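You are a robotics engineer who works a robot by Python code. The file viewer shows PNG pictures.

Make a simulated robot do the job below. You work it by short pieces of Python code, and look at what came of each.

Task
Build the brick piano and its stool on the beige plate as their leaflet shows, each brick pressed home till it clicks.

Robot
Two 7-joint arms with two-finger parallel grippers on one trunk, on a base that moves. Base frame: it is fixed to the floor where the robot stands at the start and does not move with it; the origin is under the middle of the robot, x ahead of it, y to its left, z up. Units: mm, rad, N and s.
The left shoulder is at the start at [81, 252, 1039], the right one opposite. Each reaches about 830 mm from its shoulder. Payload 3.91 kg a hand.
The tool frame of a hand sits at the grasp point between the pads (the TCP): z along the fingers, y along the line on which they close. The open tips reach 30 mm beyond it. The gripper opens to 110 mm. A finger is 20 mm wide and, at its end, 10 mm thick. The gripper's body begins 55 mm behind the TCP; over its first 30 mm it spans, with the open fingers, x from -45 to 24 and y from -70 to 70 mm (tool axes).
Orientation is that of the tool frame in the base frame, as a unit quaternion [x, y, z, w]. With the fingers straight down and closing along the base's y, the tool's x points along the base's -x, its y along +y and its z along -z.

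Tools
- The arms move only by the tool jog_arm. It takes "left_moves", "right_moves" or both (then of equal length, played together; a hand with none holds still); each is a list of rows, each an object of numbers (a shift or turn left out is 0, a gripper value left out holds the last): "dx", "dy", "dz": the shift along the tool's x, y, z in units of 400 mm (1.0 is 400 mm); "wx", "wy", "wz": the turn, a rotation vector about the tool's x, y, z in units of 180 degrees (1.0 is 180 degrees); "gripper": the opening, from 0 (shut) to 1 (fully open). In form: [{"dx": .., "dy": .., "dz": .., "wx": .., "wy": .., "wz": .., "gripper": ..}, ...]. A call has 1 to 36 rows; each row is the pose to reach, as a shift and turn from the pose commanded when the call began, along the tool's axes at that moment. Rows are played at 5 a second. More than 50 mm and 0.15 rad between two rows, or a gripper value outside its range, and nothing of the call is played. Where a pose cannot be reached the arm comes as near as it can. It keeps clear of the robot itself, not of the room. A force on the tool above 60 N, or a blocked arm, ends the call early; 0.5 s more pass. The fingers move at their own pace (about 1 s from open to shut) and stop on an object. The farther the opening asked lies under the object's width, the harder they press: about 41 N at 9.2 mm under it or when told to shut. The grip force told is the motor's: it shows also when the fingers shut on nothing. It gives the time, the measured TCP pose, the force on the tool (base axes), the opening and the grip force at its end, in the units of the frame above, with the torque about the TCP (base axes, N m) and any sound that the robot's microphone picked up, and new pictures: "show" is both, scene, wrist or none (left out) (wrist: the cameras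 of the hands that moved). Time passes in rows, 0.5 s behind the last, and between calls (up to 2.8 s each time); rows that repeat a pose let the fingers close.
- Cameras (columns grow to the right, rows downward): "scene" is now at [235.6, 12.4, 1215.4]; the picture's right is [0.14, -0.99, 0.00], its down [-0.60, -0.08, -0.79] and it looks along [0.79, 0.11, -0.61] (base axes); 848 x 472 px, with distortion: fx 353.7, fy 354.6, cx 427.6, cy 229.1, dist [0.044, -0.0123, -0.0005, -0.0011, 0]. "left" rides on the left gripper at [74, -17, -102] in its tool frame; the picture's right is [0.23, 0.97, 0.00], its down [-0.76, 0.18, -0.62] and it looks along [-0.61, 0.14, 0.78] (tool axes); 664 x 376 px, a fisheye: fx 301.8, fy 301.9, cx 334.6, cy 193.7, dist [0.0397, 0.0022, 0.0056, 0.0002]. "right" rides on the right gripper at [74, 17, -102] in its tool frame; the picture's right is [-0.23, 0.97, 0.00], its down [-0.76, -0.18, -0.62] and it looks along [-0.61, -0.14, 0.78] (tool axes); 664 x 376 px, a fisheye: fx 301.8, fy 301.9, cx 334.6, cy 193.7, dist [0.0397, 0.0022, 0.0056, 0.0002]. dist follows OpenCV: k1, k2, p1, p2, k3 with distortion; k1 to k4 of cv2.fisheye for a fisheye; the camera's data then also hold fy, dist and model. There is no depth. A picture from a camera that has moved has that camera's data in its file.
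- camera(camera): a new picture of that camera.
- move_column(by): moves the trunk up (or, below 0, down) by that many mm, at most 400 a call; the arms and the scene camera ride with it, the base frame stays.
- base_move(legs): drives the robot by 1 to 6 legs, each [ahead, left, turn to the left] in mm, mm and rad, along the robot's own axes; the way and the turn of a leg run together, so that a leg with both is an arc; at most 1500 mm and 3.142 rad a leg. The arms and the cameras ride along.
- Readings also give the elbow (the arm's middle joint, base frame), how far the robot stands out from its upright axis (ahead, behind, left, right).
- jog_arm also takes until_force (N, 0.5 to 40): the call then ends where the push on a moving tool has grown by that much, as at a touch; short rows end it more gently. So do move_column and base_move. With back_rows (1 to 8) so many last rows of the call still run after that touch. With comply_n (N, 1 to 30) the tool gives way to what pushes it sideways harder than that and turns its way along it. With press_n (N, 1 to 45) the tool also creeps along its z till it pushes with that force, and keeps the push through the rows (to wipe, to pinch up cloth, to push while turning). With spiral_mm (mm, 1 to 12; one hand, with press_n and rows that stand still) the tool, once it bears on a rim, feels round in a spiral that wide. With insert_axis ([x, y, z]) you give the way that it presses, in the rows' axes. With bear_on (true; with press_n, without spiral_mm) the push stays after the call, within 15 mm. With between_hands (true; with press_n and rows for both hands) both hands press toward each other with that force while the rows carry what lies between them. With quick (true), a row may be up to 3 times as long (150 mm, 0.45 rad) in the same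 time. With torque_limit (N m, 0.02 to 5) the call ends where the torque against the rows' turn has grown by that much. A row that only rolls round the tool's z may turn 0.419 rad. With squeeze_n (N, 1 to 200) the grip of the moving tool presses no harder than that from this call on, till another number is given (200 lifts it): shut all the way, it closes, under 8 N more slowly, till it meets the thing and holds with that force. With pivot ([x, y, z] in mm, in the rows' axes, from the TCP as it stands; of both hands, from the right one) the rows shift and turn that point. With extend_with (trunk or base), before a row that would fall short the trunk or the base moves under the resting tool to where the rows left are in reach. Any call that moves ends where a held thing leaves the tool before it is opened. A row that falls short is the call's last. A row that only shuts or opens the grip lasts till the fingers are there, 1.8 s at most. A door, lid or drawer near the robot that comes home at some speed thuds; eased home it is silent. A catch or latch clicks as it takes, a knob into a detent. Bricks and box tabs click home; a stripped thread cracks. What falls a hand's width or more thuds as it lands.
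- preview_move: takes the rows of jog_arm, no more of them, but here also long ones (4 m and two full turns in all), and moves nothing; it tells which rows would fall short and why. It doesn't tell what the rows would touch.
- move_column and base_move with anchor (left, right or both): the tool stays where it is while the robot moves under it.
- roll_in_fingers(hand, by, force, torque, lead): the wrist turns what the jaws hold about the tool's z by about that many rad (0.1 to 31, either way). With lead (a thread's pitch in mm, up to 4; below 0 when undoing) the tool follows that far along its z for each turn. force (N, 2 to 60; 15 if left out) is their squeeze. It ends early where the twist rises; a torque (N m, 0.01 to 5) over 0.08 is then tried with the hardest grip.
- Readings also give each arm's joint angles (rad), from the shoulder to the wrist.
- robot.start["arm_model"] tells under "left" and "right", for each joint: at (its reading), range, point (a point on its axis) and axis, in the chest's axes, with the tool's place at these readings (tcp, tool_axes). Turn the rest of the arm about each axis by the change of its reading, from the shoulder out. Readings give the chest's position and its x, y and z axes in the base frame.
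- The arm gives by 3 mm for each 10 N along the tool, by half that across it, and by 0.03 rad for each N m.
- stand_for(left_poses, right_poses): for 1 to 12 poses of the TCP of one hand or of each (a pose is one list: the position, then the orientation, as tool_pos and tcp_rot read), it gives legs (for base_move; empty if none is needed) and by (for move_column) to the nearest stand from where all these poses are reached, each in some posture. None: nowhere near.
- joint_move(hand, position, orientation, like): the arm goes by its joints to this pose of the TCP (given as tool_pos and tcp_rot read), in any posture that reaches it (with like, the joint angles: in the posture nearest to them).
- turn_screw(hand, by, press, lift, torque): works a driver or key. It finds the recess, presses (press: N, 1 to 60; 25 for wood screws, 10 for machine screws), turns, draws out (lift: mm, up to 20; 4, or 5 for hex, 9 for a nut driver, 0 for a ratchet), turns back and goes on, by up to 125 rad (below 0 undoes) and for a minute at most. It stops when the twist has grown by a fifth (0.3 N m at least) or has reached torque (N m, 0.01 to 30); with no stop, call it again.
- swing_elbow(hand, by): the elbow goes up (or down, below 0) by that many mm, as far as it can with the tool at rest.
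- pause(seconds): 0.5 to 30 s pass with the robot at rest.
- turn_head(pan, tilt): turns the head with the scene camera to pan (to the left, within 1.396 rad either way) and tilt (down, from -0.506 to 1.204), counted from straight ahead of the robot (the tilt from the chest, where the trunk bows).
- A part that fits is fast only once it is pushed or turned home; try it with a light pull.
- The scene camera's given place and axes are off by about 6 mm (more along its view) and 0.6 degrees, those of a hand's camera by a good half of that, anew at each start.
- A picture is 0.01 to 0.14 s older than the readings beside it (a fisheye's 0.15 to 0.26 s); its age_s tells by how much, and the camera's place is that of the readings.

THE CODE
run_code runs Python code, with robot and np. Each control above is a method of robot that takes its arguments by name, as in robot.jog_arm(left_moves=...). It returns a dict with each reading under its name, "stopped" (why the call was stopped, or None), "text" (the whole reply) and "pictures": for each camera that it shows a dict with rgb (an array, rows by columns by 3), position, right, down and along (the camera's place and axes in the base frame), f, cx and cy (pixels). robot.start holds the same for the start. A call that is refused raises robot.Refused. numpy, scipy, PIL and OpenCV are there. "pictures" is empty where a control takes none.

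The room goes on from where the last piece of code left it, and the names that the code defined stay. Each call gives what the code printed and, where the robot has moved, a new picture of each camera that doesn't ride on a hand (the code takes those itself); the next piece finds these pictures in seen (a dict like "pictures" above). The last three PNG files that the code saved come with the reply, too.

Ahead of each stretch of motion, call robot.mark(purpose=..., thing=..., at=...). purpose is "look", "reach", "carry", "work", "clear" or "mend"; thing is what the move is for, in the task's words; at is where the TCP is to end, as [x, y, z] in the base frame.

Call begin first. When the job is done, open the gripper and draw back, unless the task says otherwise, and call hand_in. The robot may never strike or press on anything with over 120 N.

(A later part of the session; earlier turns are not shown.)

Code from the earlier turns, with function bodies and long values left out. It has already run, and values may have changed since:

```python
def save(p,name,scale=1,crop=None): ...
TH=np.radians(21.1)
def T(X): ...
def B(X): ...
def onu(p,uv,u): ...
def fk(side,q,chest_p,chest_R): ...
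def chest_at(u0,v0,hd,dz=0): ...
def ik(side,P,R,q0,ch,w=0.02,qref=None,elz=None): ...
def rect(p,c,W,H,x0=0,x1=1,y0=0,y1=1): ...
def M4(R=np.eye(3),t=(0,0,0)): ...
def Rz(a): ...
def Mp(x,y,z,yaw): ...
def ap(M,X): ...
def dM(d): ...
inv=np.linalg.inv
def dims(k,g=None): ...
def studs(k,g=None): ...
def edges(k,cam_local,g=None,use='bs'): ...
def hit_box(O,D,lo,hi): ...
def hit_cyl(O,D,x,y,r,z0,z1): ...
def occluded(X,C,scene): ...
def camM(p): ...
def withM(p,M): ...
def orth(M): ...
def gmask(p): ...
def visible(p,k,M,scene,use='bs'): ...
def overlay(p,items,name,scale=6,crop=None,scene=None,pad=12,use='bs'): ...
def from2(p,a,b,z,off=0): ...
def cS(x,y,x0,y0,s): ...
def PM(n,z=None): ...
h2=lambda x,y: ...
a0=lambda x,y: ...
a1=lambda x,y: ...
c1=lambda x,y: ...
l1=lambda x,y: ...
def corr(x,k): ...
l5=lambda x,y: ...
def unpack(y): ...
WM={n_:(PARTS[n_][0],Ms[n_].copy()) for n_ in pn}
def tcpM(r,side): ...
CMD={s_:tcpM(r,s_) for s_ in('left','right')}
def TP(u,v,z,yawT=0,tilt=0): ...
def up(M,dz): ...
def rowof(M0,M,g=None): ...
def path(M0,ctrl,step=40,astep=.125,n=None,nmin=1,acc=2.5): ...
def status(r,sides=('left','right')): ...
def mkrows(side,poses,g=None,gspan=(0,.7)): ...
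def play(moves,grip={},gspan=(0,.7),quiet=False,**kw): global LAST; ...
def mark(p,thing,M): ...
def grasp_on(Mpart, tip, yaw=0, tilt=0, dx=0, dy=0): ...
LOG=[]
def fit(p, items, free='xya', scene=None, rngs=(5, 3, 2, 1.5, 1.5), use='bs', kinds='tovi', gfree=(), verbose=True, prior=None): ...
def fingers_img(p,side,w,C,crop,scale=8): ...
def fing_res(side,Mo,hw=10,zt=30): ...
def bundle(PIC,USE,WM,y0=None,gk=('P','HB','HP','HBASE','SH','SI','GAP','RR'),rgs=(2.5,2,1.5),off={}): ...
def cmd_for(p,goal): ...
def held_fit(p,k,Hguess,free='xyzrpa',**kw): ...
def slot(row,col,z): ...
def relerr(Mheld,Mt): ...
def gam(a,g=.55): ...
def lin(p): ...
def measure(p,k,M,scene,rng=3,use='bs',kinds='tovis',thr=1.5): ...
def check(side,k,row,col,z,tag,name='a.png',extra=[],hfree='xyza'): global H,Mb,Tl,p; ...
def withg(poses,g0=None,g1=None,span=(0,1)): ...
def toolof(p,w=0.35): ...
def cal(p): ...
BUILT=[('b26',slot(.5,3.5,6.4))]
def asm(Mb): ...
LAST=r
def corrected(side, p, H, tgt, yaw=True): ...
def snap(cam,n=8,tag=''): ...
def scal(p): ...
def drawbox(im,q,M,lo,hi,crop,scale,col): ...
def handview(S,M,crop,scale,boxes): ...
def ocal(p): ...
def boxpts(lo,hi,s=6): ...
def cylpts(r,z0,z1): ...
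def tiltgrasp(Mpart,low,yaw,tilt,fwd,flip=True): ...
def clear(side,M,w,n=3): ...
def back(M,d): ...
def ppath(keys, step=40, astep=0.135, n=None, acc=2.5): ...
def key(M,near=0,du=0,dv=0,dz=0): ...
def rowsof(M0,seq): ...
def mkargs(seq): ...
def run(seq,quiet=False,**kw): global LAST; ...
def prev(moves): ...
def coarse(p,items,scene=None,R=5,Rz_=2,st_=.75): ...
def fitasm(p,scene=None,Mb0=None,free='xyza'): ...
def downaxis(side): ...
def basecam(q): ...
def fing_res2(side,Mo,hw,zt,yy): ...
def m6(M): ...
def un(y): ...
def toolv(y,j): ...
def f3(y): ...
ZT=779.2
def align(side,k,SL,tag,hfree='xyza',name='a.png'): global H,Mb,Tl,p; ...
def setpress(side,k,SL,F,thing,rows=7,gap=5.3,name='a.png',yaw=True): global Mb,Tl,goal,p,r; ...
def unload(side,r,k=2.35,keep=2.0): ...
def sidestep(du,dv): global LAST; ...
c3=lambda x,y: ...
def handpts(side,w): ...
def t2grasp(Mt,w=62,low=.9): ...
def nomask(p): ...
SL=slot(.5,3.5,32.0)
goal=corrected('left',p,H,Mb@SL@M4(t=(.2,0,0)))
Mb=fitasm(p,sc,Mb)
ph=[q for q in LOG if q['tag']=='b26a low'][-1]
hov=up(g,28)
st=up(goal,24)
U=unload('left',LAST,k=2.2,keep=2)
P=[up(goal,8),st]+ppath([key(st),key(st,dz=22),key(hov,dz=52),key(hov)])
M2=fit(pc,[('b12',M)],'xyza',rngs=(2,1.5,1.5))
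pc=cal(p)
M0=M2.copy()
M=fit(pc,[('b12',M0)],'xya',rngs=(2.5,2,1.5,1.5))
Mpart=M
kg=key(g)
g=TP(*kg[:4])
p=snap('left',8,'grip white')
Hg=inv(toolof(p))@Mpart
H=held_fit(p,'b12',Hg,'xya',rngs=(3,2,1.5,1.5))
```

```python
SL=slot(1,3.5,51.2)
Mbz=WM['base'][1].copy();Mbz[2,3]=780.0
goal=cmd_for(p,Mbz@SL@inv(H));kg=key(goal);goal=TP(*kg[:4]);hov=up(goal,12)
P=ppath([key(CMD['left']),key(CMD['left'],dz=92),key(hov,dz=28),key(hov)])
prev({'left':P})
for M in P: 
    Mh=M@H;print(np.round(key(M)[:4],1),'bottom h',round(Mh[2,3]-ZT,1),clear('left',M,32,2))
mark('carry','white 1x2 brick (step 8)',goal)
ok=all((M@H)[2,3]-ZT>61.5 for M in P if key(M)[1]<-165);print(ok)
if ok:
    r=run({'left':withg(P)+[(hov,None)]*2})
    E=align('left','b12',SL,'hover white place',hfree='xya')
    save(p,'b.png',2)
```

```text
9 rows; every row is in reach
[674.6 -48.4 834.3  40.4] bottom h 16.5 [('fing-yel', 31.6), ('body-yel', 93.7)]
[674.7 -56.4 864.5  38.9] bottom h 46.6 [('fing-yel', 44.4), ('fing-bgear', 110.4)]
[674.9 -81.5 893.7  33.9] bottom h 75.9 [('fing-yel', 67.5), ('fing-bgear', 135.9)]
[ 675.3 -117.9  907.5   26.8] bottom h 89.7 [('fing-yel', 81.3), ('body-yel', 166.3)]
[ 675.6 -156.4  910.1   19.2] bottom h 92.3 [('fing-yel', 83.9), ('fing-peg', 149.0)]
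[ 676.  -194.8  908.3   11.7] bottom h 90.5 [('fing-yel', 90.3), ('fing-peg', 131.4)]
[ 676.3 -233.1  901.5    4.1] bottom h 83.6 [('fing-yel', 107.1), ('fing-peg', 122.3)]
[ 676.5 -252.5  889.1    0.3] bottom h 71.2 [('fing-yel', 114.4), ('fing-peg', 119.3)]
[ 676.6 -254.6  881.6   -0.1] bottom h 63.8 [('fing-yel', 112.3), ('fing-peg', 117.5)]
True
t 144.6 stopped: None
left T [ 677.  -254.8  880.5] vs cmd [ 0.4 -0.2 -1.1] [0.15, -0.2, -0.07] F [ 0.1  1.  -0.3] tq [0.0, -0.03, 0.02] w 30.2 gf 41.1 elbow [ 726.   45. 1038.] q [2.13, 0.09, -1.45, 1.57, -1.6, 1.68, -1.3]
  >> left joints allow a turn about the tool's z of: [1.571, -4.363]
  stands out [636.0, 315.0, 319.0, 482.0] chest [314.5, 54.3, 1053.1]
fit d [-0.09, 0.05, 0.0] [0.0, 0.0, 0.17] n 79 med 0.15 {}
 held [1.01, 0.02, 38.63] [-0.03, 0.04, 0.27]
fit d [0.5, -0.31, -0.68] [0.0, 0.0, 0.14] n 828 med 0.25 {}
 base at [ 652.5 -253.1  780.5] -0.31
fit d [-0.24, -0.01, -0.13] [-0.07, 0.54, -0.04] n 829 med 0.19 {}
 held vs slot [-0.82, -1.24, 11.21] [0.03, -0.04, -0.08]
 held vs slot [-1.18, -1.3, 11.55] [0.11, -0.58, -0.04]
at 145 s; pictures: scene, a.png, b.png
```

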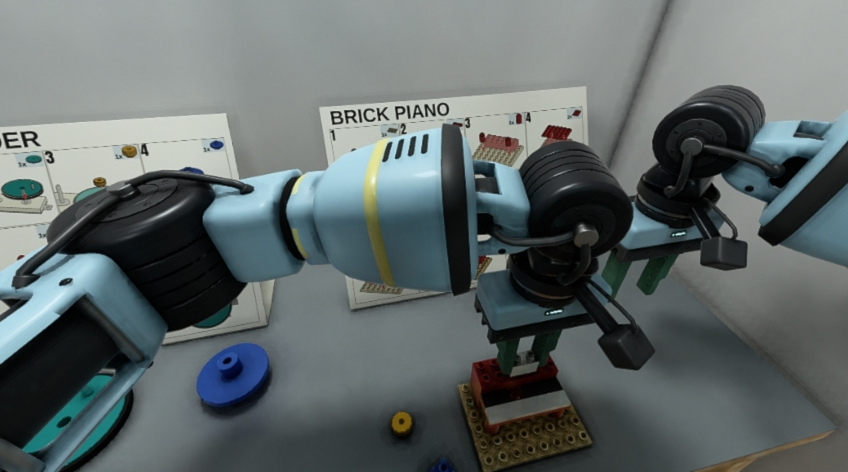

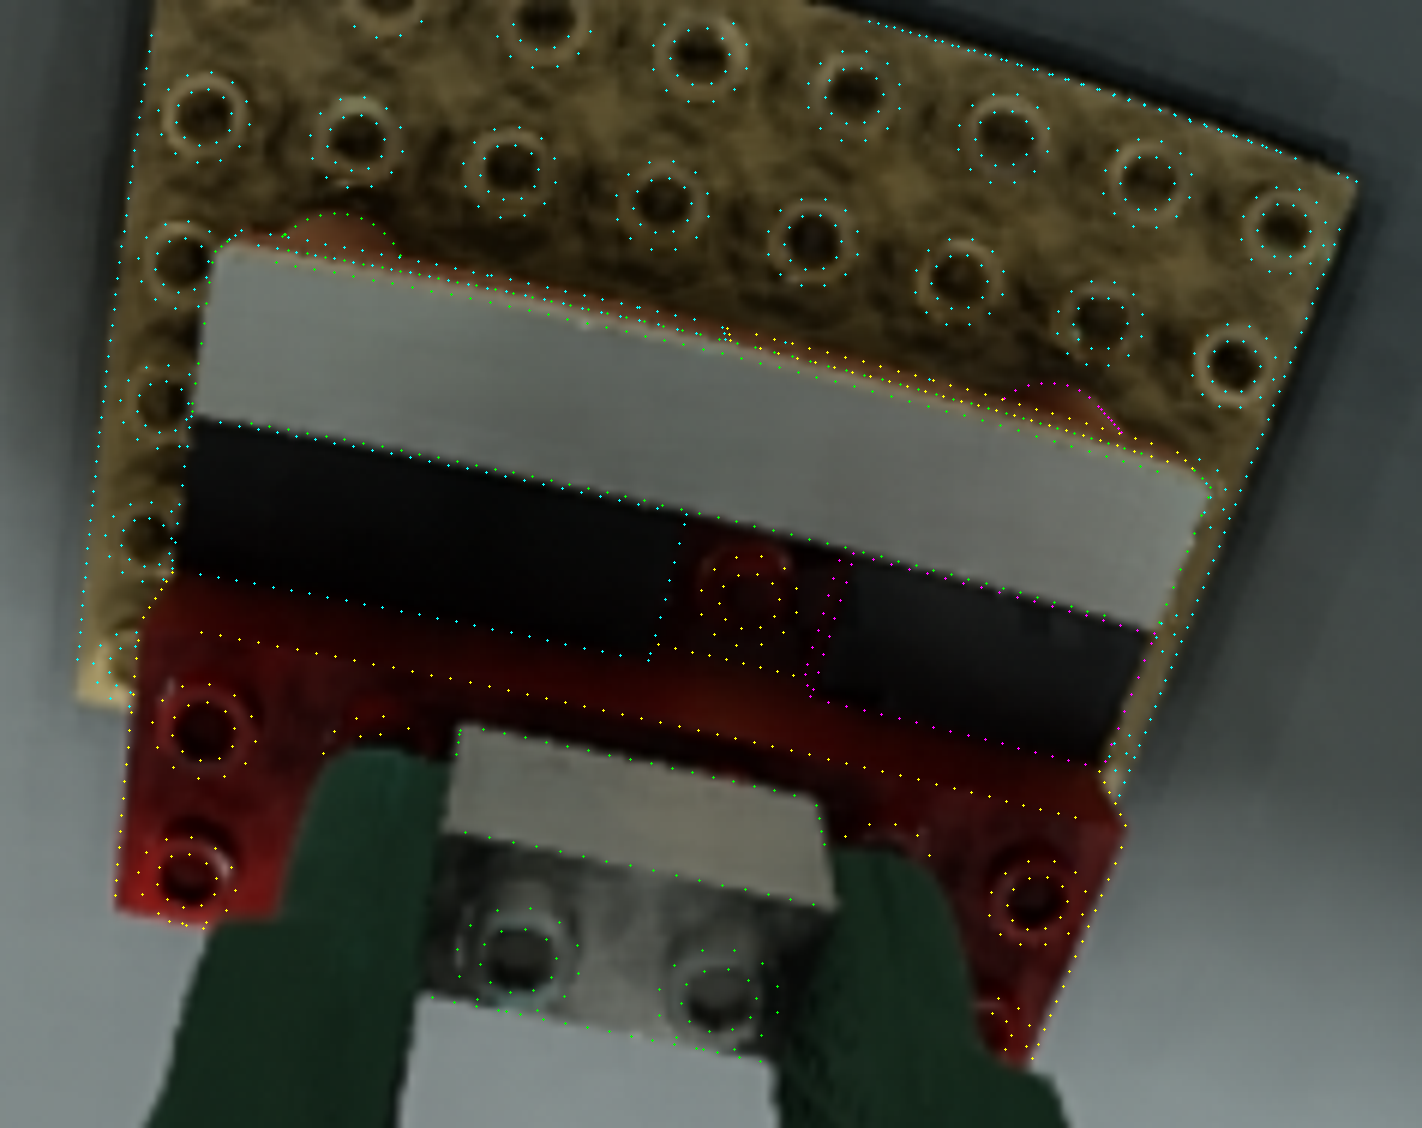

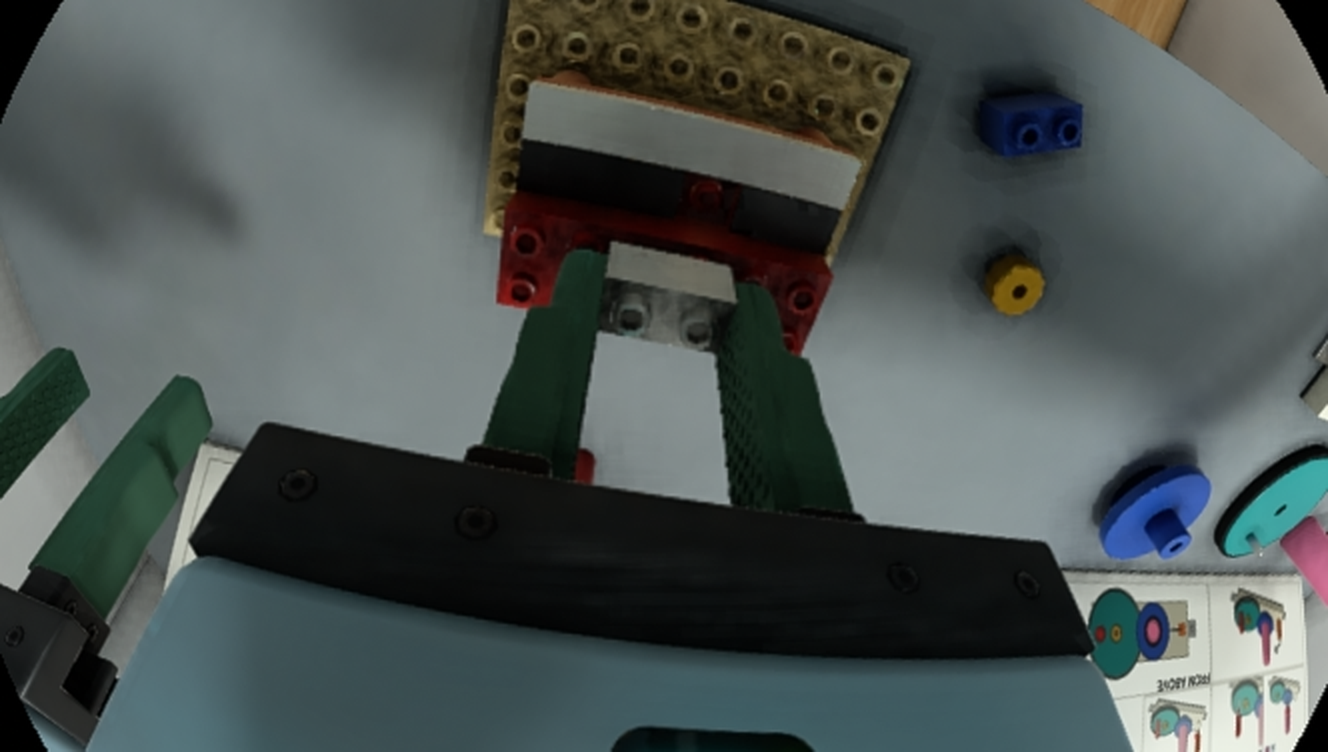

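```python
goal=corrected('left',p,H,Mb@SL@M4(t=(.35,0.05,0)))
mark('carry','white 1x2 brick (step 8)',goal)
r=run({'left':withg(path(CMD['left'],[up(goal,7.5),up(goal,5.0)],n=2))+[(up(goal,5.0),None)]})
E=align('left','b12',SL,'white low',hfree='xya')
```

```text
t 145.3 stopped: None
left T [ 676.9 -255.3  875.4] vs cmd [-0.9 -2.  -0. ] [0.15, -0.2, 0.01] F [-0.   0.8  0. ] tq [0.02, 0.0, -0.01] w 30.2 gf 41.1 elbow [ 728.   48. 1034.] q [2.12, 0.09, -1.46, 1.57, -1.61, 1.68, -1.3]
  >> left joints allow a turn about the tool's z of: [1.571, -4.363]
  stands out [636.0, 315.0, 319.0, 482.0] chest [314.6, 54.2, 1053.1]
fit d [-0.0, 0.02, 0.0] [0.0, 0.0, -0.04] n 79 med 0.15 {}
 held [1.02, 0.05, 38.63] [-0.03, 0.04, 0.31]
fit d [0.51, -0.57, -0.4] [0.0, 0.0, 0.1] n 809 med 0.22 {}
 base at [ 651.8 -253.1  778.8] -0.35
fit d [-0.2, 0.0, -0.14] [0.03, 0.45, -0.01] n 813 med 0.19 {}
 held vs slot [0.93, 0.12, 6.4] [-0.01, -0.04, 0.03]
 held vs slot [0.67, 0.15, 6.73] [-0.04, -0.49, 0.03]
at 145 s; pictures: scene, a.png
```

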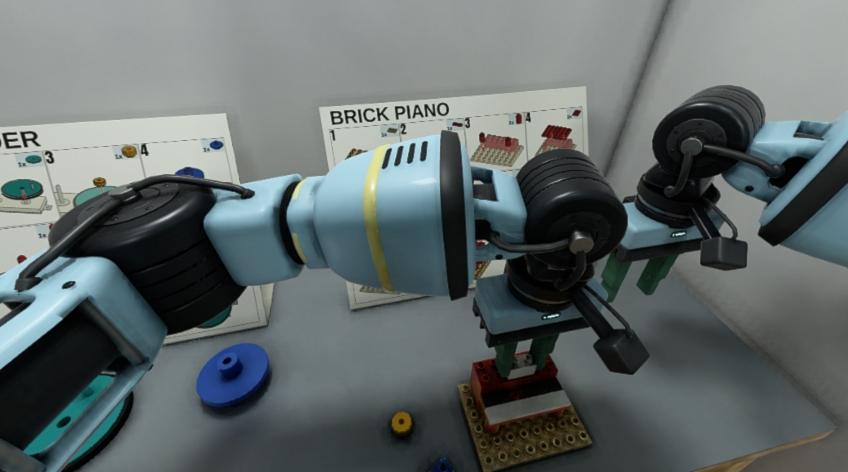

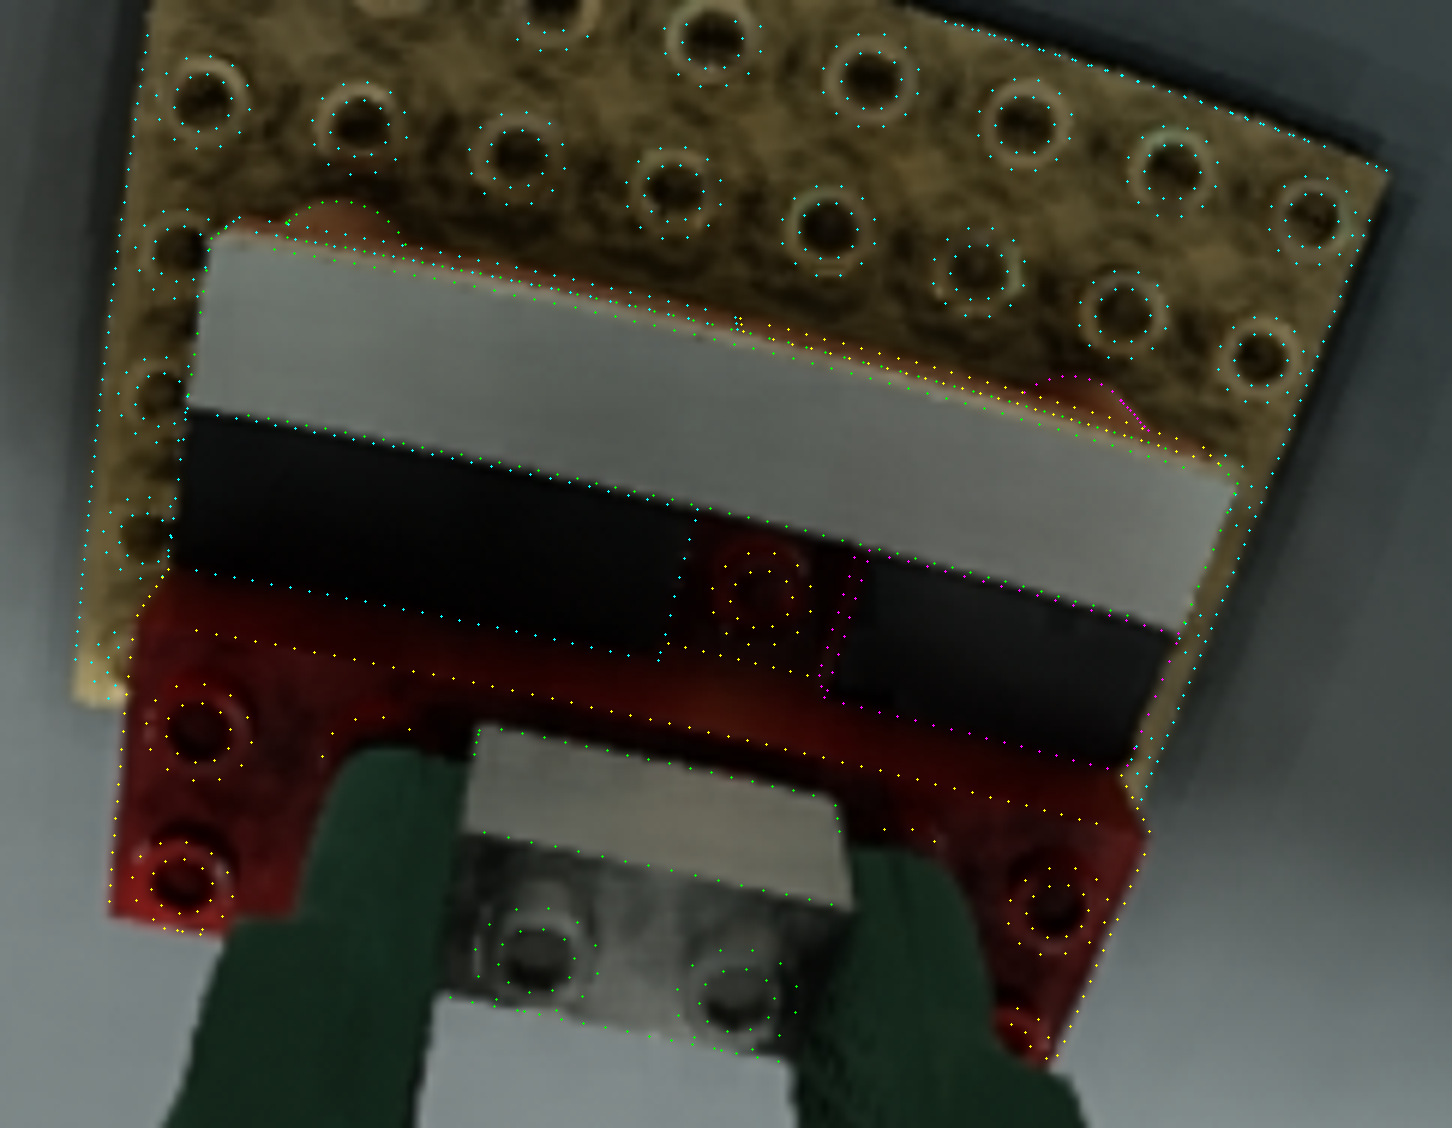

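```python
goal=corrected('left',p,H,Mb@SL@M4(t=(.4,0.03,0)))
cur=up(goal,CMD['left'][2,3]-goal[2,3])
mark('work','white 1x2 brick (step 8)',goal)
r=run({'left':[(cur,None)]*7},press_n=17,insert_axis=downaxis('left'))
CMD['left']=goal.copy()
p=snap('left',8,'pressed white');Tl=toolof(p)
H2=held_fit(p,'b12',H,'xya',rngs=(2.5,2,1.5,1.5));sc=[('b12',Tl@H2)]
Mb=fitasm(p,sc,Mb);E=relerr(Tl@H2,Mb@SL);overlay(cal(p),asm(Mb)+sc,'a.png',6)
Mb6=fit(cal(p),asm(Mb),'xyzrpa',scene=sc,rngs=(2,1.5,1.5));relerr(Tl@H2,Mb6@SL)
```

```text
t 146.9 stopped: None
left T [ 677.5 -254.7  870.2] vs cmd [ 0.3 -1.3 -5.2] [0.18, -0.32, -0.13] F [ 0.3  2.  17.2] tq [0.11, 0.08, -0.02] w 30.2 gf 40.9 elbow [ 728.   48. 1032.] q [2.11, 0.09, -1.47, 1.57, -1.62, 1.67, -1.3]
  >> left joints allow a turn about the tool's z of: [1.571, -4.363]
  >> heard: click
  stands out [635.0, 316.0, 319.0, 482.0] chest [311.6, 53.7, 1053.1]
fit d [0.01, 0.06, 0.0] [0.0, 0.0, 0.01] n 76 med 0.18 {}
 held [1.0, 0.1, 38.63] [-0.03, 0.04, 0.3]
fit d [0.21, -0.38, 0.57] [0.0, 0.0, -0.01] n 827 med 0.26 {}
 base at [ 652.3 -253.3  779.4] -0.37
 held vs slot [0.34, -0.1, -0.29] [-0.1, -0.09, -0.0]
fit d [-0.21, 0.0, -0.1] [0.04, 0.54, 0.0] n 834 med 0.2 {}
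 held vs slot [0.07, -0.07, 0.04] [-0.14, -0.63, -0.0]
at 147 s; pictures: scene, a.png
```

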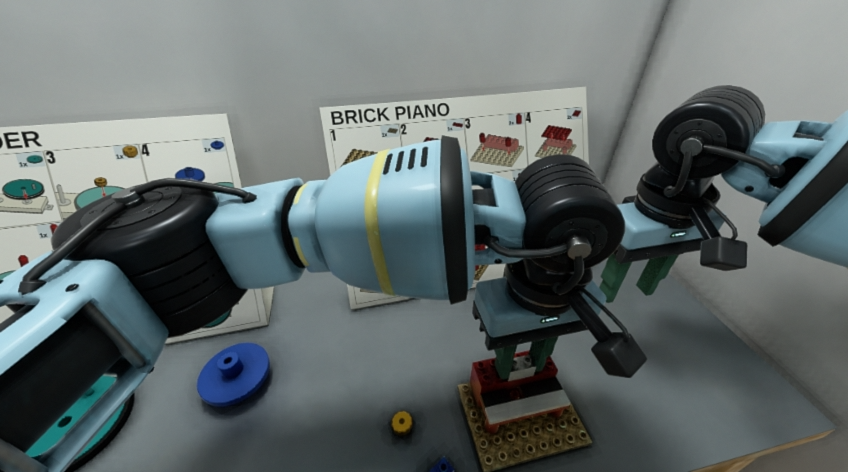

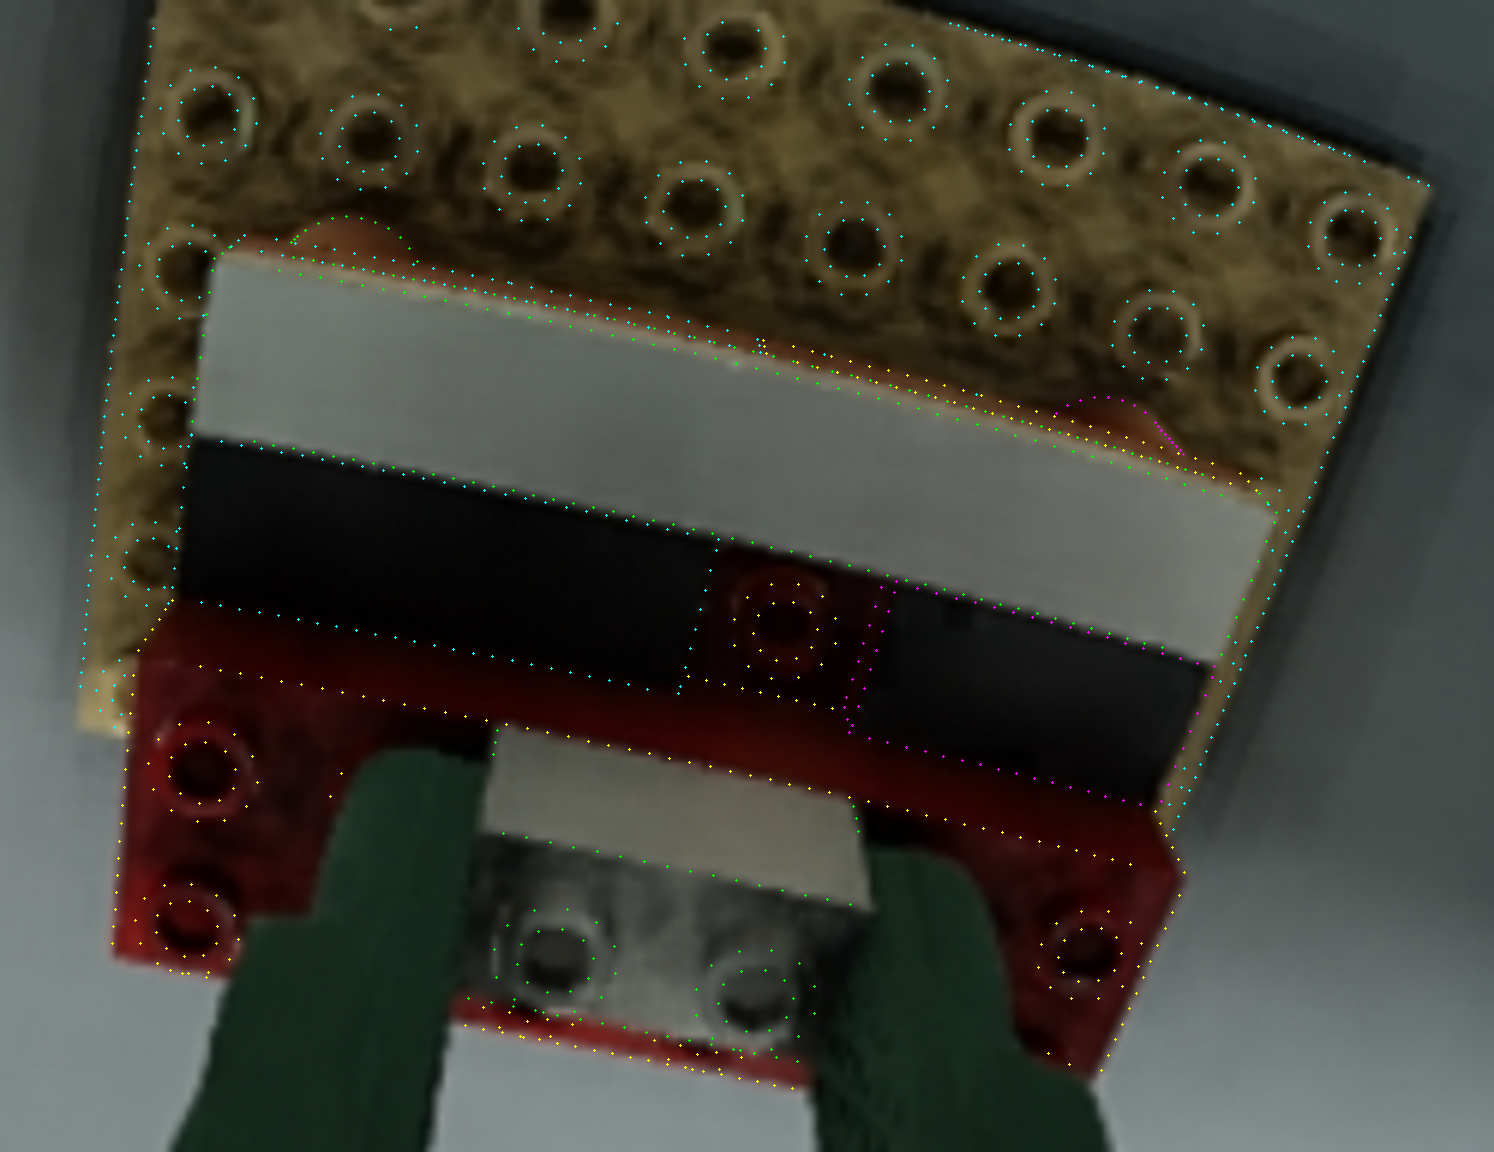

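```python
BUILT.append(('b12',SL))
WM['base']=('base',Mp(*B([652.2,-253.4,0])[:2],ZT,TH+np.radians(-.35)))
ph=[q for q in LOG if q['tag']=='hover white place'][-1];pc=cal(ph)
M=coarse(pc,[WM['blue']],R=4,Rz_=0);M=fit(pc,[('b12',M)],'xya',rngs=(2.5,2,1.5,1.5));print(T(M[:3,3]),np.degrees(np.arctan2(M[1,0],M[0,0])-TH).round(1))
Mpart=Mp(*B([608.6,-139.9,0])[:2],780.0,TH+np.radians(27.2))
g=grasp_on(Mpart,8.3);hov=up(g,28)
st=up(goal,22)
P=[up(goal,8),st]+ppath([key(st),key(st,dz=16),key(hov,dz=58),key(hov)])
prev({'left':P})
def asmclear(M,w):
    X=np.vstack([ap(inv(WM['base'][1])@M,Q) for Q in handpts('left',w).values()]);out=[]
    for lo,hi in (((-48,-64,0),(48,64,10.9)),((-16,-48,0),(48,48,38.4)),((16,-48,0),(48,48,55.7)),((16,-16,0),(32,16,74.9))):
        out.append(np.linalg.norm(np.maximum(0,np.maximum(np.array(lo)-X,X-np.array(hi))),axis=1).min())
    return np.round(out,1)
for M in P+[g]: print(np.round(key(M)[:4],1),clear('left',M,51,2),asmclear(M,51))
```

```text
fit d [-0.2, 0.67, 0.0] [0.0, 0.0, 0.64] n 113 med 0.19 {}
[ 609.3 -137.9  778.8] 27.4
9 rows; every row is in reach
[ 677.2 -253.4  877.    -0. ] [('fing-yel', 100.7), ('fing-peg', 116.3)] [56.9 29.4 12.1  9.3]
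[ 677.2 -253.4  891.    -0. ] [('fing-yel', 108.4), ('fing-peg', 119.7)] [70.9 43.4 26.1 11.6]
[ 672.4 -245.4  900.6    1.9] [('fing-yel', 108.5), ('fing-peg', 126.2)] [80.5 53.  35.7 16.5]
[ 658.5 -222.5  905.2    7.4] [('fing-yel', 96.4), ('fing-peg', 137.9)] [85.1 57.6 40.3 21.1]
[ 641.2 -193.9  905.6   14.3] [('fing-yel', 86.6), ('fing-peg', 155.7)] [85.5 58.  41.6 25.9]
[ 623.9 -165.3  898.6   21.1] [('fing-yel', 81.0), ('body-yel', 158.9)] [78.5 51.4 41.8 50.3]
[ 611.2 -144.2  874.1   26.2] [('fing-yel', 66.3), ('body-yel', 135.5)] [54.7 40.4 47.9 70. ]
[ 608.7 -140.1  853.4   27.1] [('fing-yel', 51.7), ('body-yel', 115.4)] [35.7 35.6 48.8 73.3]
[ 608.6 -139.9  846.3   27.2] [('fing-yel', 48.3), ('body-yel', 108.5)] [29.3 35.4 47.6 73.6]
[ 608.6 -139.9  818.3   27.2] [('fing-yel', 43.9), ('body-yel', 81.7)] [13.1 30.4 47.1 60.2]
at 147 s; pictures: scene
```

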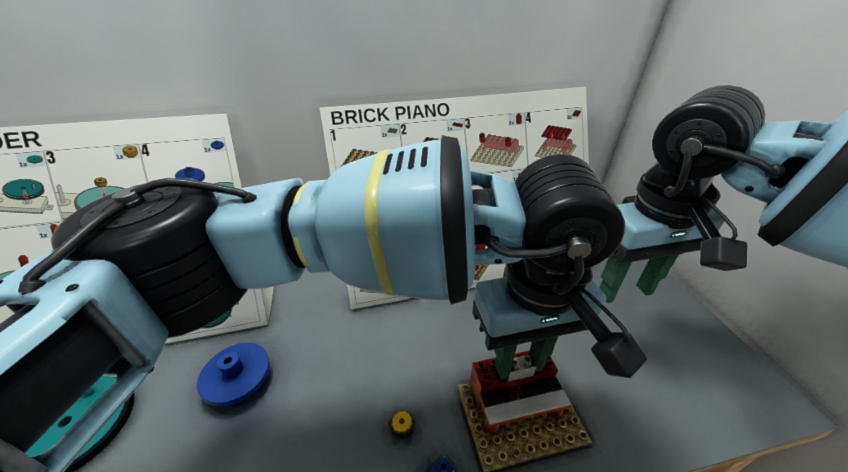

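```python
U=unload('left',LAST,k=2.05,keep=1.5)
mark('clear','white 1x2 brick (step 8)',st)
r=run({'left':[(U,None),(U,.46)]})
mark('reach','blue 1x2 stool brick (step 9)',g)
r=run({'left':withg(P)+[(hov,None)]*2})
p=snap('left',8,'hover blue');pc=cal(p)
M=coarse(pc,[('b12',Mpart)],R=5,Rz_=0);M=fit(pc,[('b12',M)],'xya',rngs=(3,2,1.5,1.5))
print(T(M[:3,3]),np.degrees(np.arctan2(M[1,0],M[0,0])-TH))
M2=fit(pc,[('b12',M)],'xyza',rngs=(2,1.5,1.5));print(T(M2[:3,3]),np.degrees(np.arctan2(M2[1,0],M2[0,0])-TH))
Mb=fitasm(p)
overlay(pc,[('b12',M)],'a.png',10);save(p,'b.png',2)
```

```text
t 147.6 stopped: None
left T [ 676.  -254.5  868.6] vs cmd [-1.2 -1.1  0.3] [0.18, -0.32, -0.13] F [-0.4 -0.6 -0.3] tq [0.05, 0.01, -0.04] w 50.3 gf 0.1 elbow [ 729.   50. 1030.] q [2.11, 0.09, -1.47, 1.58, -1.62, 1.66, -1.3]
  >> left joints allow a turn about the tool's z of: [1.571, -4.363]
  stands out [636.0, 315.0, 319.0, 482.0] chest [312.9, 54.1, 1051.0]
t 149.9 stopped: None
left T [ 608.3 -139.3  845.9] vs cmd [-0.3  0.6 -0.4] [0.3, -0.12, 0.14] F [ 0.1 -0.7 -0.2] tq [-0.02, 0.02, 0.03] w 50.3 gf 0.0 elbow [ 748.  133. 1008.] q [2.04, 0.35, -1.48, 2.14, -1.64, 1.67, -0.52]
  >> left joints allow a turn about the tool's z of: [2.443, -3.491]
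  stands out [636.0, 315.0, 399.0, 482.0] chest [313.0, 54.1, 1051.0]
fit d [0.24, -0.11, 0.0] [0.0, 0.0, 0.84] n 105 med 0.29 {}
[ 609.2 -139.7  780. ] 28.044878782286975
fit d [0.94, 0.16, -2.01] [0.0, 0.0, -0.1] n 105 med 0.22 {}
[ 609.9 -139.2  778. ] 27.946738509612608
fit d [-1.25, 0.5, 1.9] [0.0, 0.0, 0.04] n 1176 med 0.25 {}
 base at [ 652.7 -253.3  779.1] -0.31
at 150 s; pictures: scene, a.png, b.png
```

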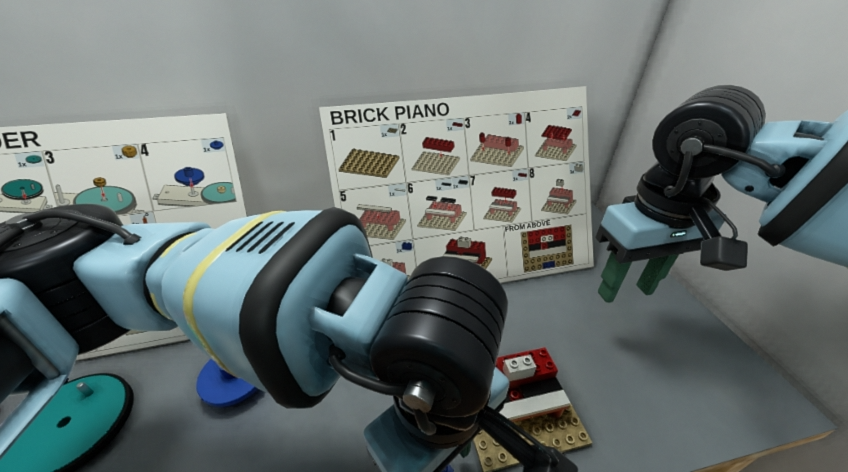

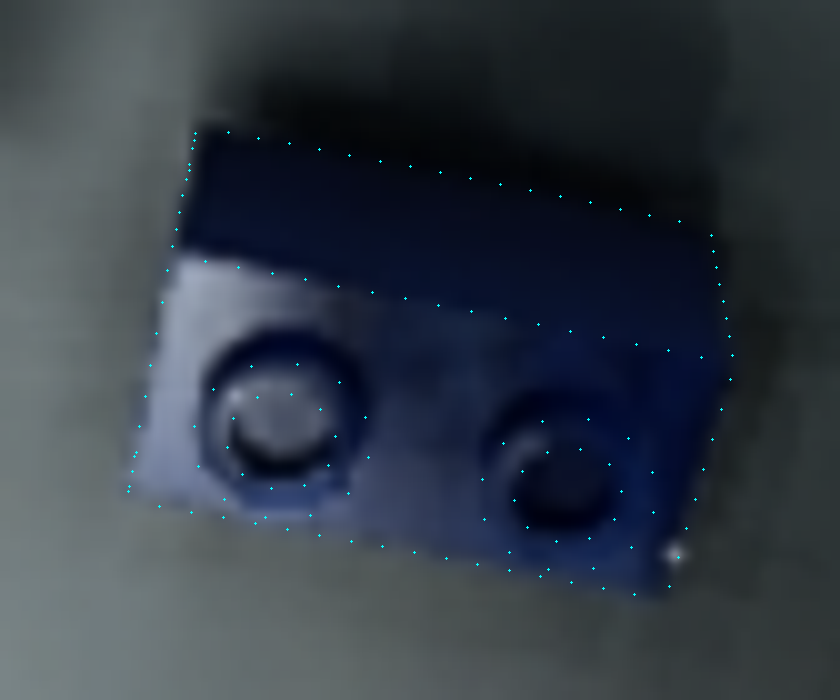

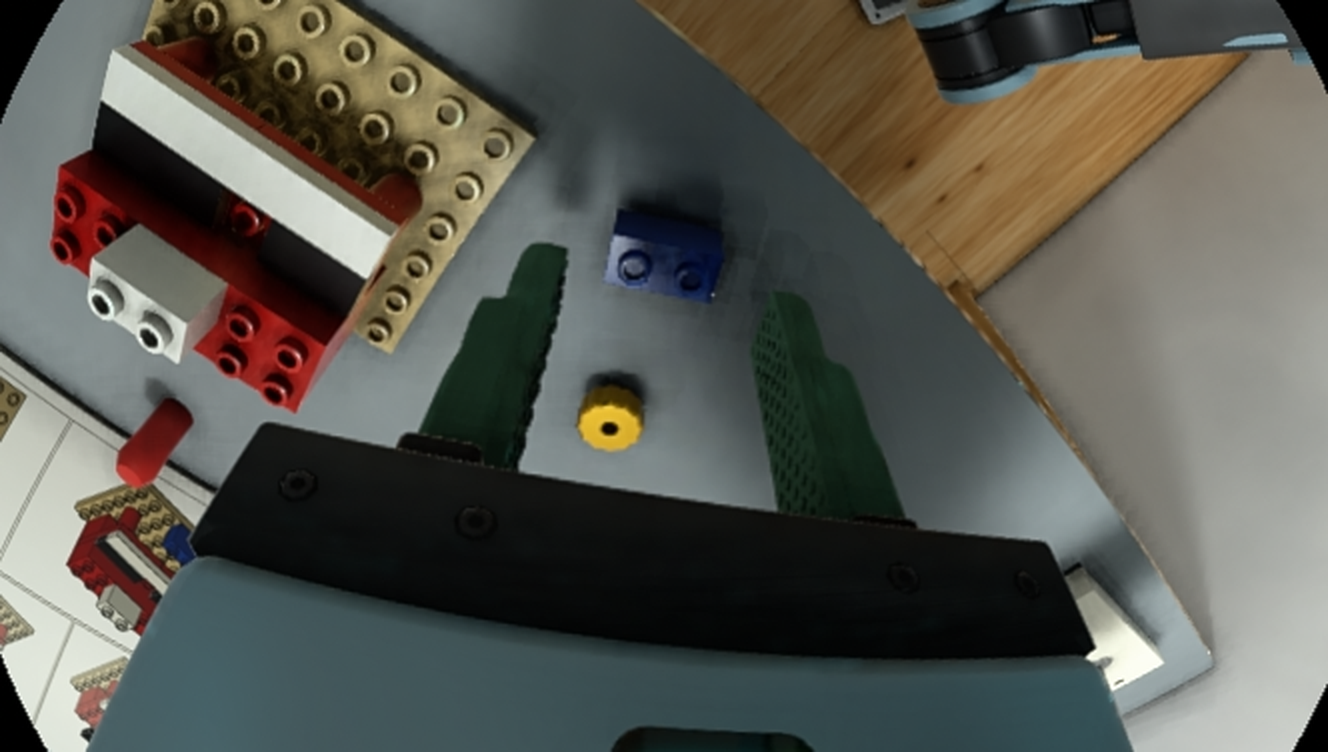

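```python
M0=M.copy();M0[2,3]=779.3
M=fit(pc,[('b12',M0)],'xya',rngs=(2.5,2,1.5,1.5));print(T(M[:3,3]),np.degrees(np.arctan2(M[1,0],M[0,0])-TH))
Mpart=M;WM['blue']=('b12',M)
g=cmd_for(p,grasp_on(Mpart,8.5));kg=key(g);g=TP(*kg[:4]);print(np.round(kg,1))
mark('reach','blue 1x2 stool brick (step 9)',g)
r=run({'left':withg(path(CMD['left'],[up(g,14),g],n=3))+[(g,None),(g,0)]})
p=snap('left',8,'grip blue')
Hg=inv(toolof(p))@Mpart;print(Hg[:3,3].round(2))
H=held_fit(p,'b12',Hg,'xya',rngs=(3,2,1.5,1.5));H6=held_fit(p,'b12',H,'xyza',rngs=(2,1.5,1.5))
Mb=fitasm(p)
overlay(cal(p),[('b12',toolof(p)@H)],'a.png',10)
```

```text
fit d [0.32, 0.06, 0.0] [0.0, 0.0, 0.01] n 102 med 0.26 {}
[ 609.4 -139.5  779.3] 28.055153035791967
[ 609.5 -139.5  817.8   28.1  135.8    0.1]
t 151.3 stopped: None
left T [ 608.  -140.3  819.2] vs cmd [-1.5 -0.7  1.4] [0.15, -0.06, 0.17] F [-0.2 -0.5  0.5] tq [0.03, 0.02, -0.02] w 30.5 gf 41.4 elbow [745. 135. 993.] q [1.99, 0.36, -1.53, 2.13, -1.71, 1.64, -0.52]
  >> left joints allow a turn about the tool's z of: [2.443, -3.491]
  stands out [636.0, 315.0, 398.0, 482.0] chest [313.1, 54.1, 1051.0]
[ 0.1  0.5 38.8]
fit d [0.39, -0.22, 0.0] [0.0, 0.0, -0.14] n 77 med 0.2 {}
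 held [-0.26, 0.23, 38.75] [-0.07, 0.03, 0.14]
fit d [0.69, 0.13, -1.11] [0.0, 0.0, 0.19] n 84 med 0.2 {}
 held [-0.95, 0.36, 39.87] [-0.07, 0.03, -0.05]
fit d [0.37, 0.39, 0.4] [0.0, 0.0, 0.26] n 1110 med 0.32 {}
 base at [ 652.9 -252.9  779.6] -0.09
at 151 s; pictures: scene, a.png
```

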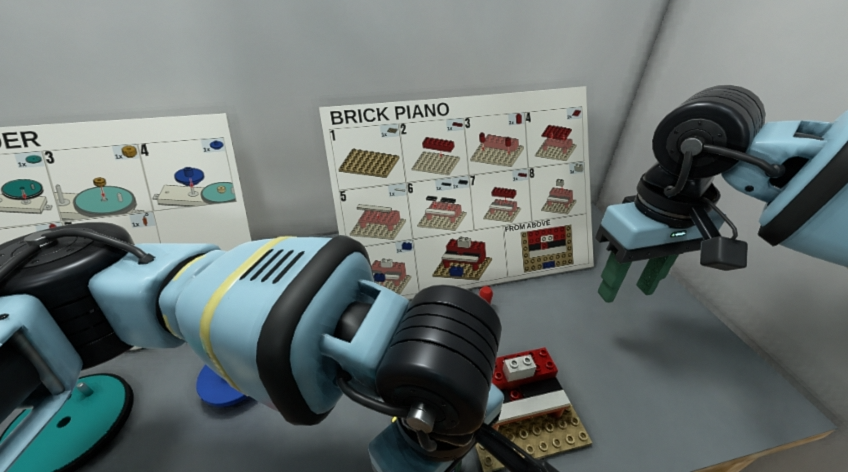

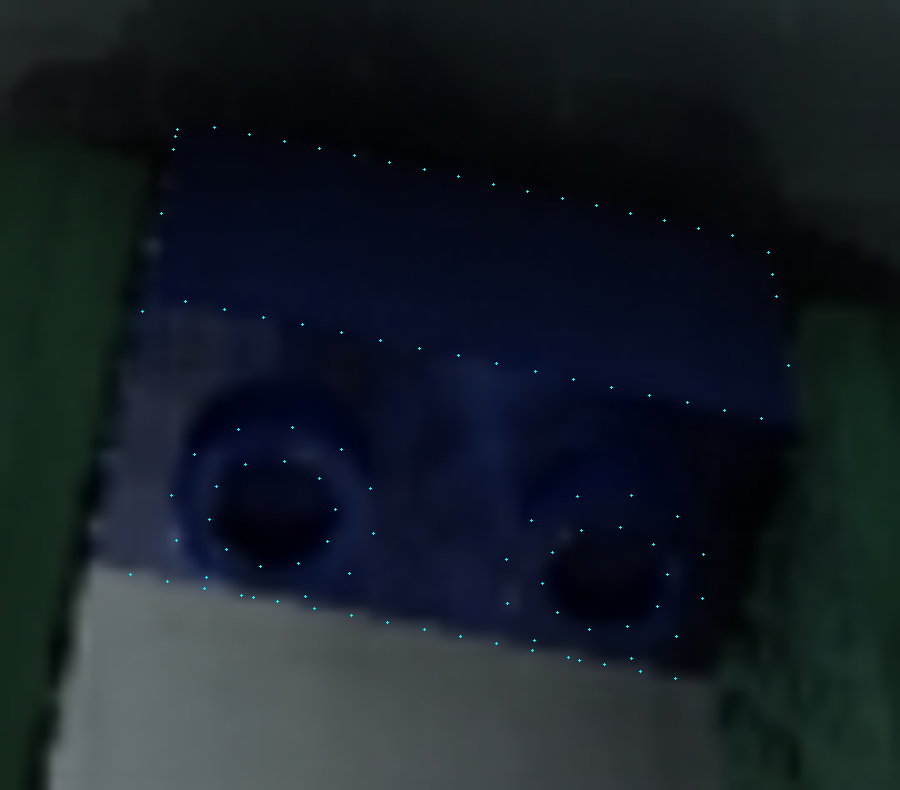

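```python
SL=slot(5,3.5,6.4)
Mbz=WM['base'][1].copy();Mbz[2,3]=779.8
goal=cmd_for(p,Mbz@SL@inv(H));kg=key(goal);goal=TP(*kg[:4]);hov=up(goal,12)
P=ppath([key(CMD['left']),key(CMD['left'],du=-5,dz=40),key(hov,du=-5,dz=22),key(hov)],step=32)
prev({'left':P})
for M in P+[goal]: 
    Mh=M@H;print(np.round(key(M)[:4],1),'bottom h',round(Mh[2,3]-ZT,1),clear('left',M,32,1),asmclear(M,32),asmclear(M,51))
print({k:(v.min(0).round(),v.max(0).round()) for k,v in handpts('left',32).items()})
```

```text
7 rows; every row is in reach
[ 608.1 -140.9  829.4   27.7] bottom h 11.4 [('fing-yel', 42.7)] [22.5 39.8 55.9 64.1] [15.3 30.5 46.7 64.1]
[ 606.  -154.1  848.2   24.5] bottom h 30.2 [('fing-yel', 54.8)] [29.  33.2 49.6 66.4] [28.1 23.7 41.9 62.4]
[ 605.5 -181.7  857.3   17.6] bottom h 39.4 [('fing-yel', 66.6)] [37.2 16.9 45.7 52.8] [37.2 14.5 42.7 45.8]
[ 606.  -210.3  857.9   10.5] bottom h 39.9 [('fing-yel', 80.9)] [37.8 18.8 47.7 46.8] [37.8 17.3 46.  45. ]
[ 607.8 -238.8  853.     3.4] bottom h 35.0 [('fing-yel', 99.1)] [32.9 17.7 48.9 48.5] [32.9 17.1 48.2 48.4]
[ 610.5 -252.   842.2    0.1] bottom h 24.2 [('fing-yel', 106.9)] [22.1 15.5 47.5 47.6] [22.1 15.4 47.4 48.2]
[ 611.8 -253.   836.6   -0.2] bottom h 18.6 [('fing-yel', 106.6)] [16.5 14.3 46.3 46.4] [16.5 14.3 46.3 47.3]
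[ 611.8 -253.   824.6   -0.2] bottom h 6.6 [('body-table', 100.4)] [ 4.5 14.3 46.3 37. ] [ 4.5 14.3 46.3 37. ]
{'body': (array([ -24.,  -57., -100.]), array([ 24.,  57., -55.])), 'conn': (array([ -46.,  -20., -105.]), array([-24.,  20., -65.])), 'ring': (array([ -42.,  -42., -140.]), array([  42.,   42., -100.])), 'wrist': (array([ -62.,  -62., -240.]), array([  62.,   62., -140.])), 'cam': (array([  56.,  -41., -130.]), array([ 98.,   7., -85.])), 'fing': (array([-10., -31., -62.]), array([10., 31., 30.]))}
at 151 s; pictures: scene
```

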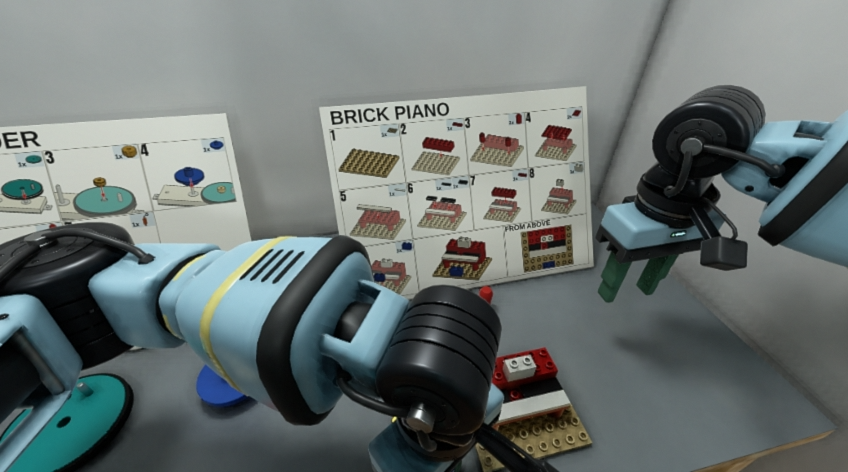

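```python
mark('carry','blue 1x2 stool brick (step 9)',goal)
r=run({'left':withg(P)+[(hov,None)]*2})
E=align('left','b12',SL,'hover blue place',hfree='xya')
save(p,'b.png',2)
```

```text
t 153.3 stopped: None
left T [ 611.8 -254.   837.2] vs cmd [-0.  -0.9  0.6] [0.02, -0.11, -0.16] F [ 0.3 -0.2  0.3] tq [-0.04, -0.01, 0.02] w 30.5 gf 41.1 elbow [ 723.   33. 1010.] q [2.05, 0.04, -1.52, 1.72, -1.66, 1.63, -1.11]
  >> left joints allow a turn about the tool's z of: [1.745, -4.189]
  stands out [636.0, 315.0, 313.0, 482.0] chest [312.6, 54.4, 1053.6]
fit d [-0.04, -0.04, 0.0] [0.0, 0.0, 0.17] n 77 med 0.17 {}
 held [-0.22, 0.19, 38.75] [-0.07, 0.03, -0.03]
fit d [-0.12, -0.17, 0.38] [0.0, 0.0, -0.07] n 549 med 0.26 {}
 base at [ 652.7 -252.7  779.6] -0.42
fit d [-0.19, -0.02, -0.25] [-0.18, 0.61, -0.07] n 550 med 0.25 {}
 held vs slot [-0.51, -0.36, 11.59] [0.03, -0.01, 0.34]
 held vs slot [-0.51, -0.45, 11.41] [0.21, -0.62, 0.4]
at 153 s; pictures: scene, a.png, b.png
```

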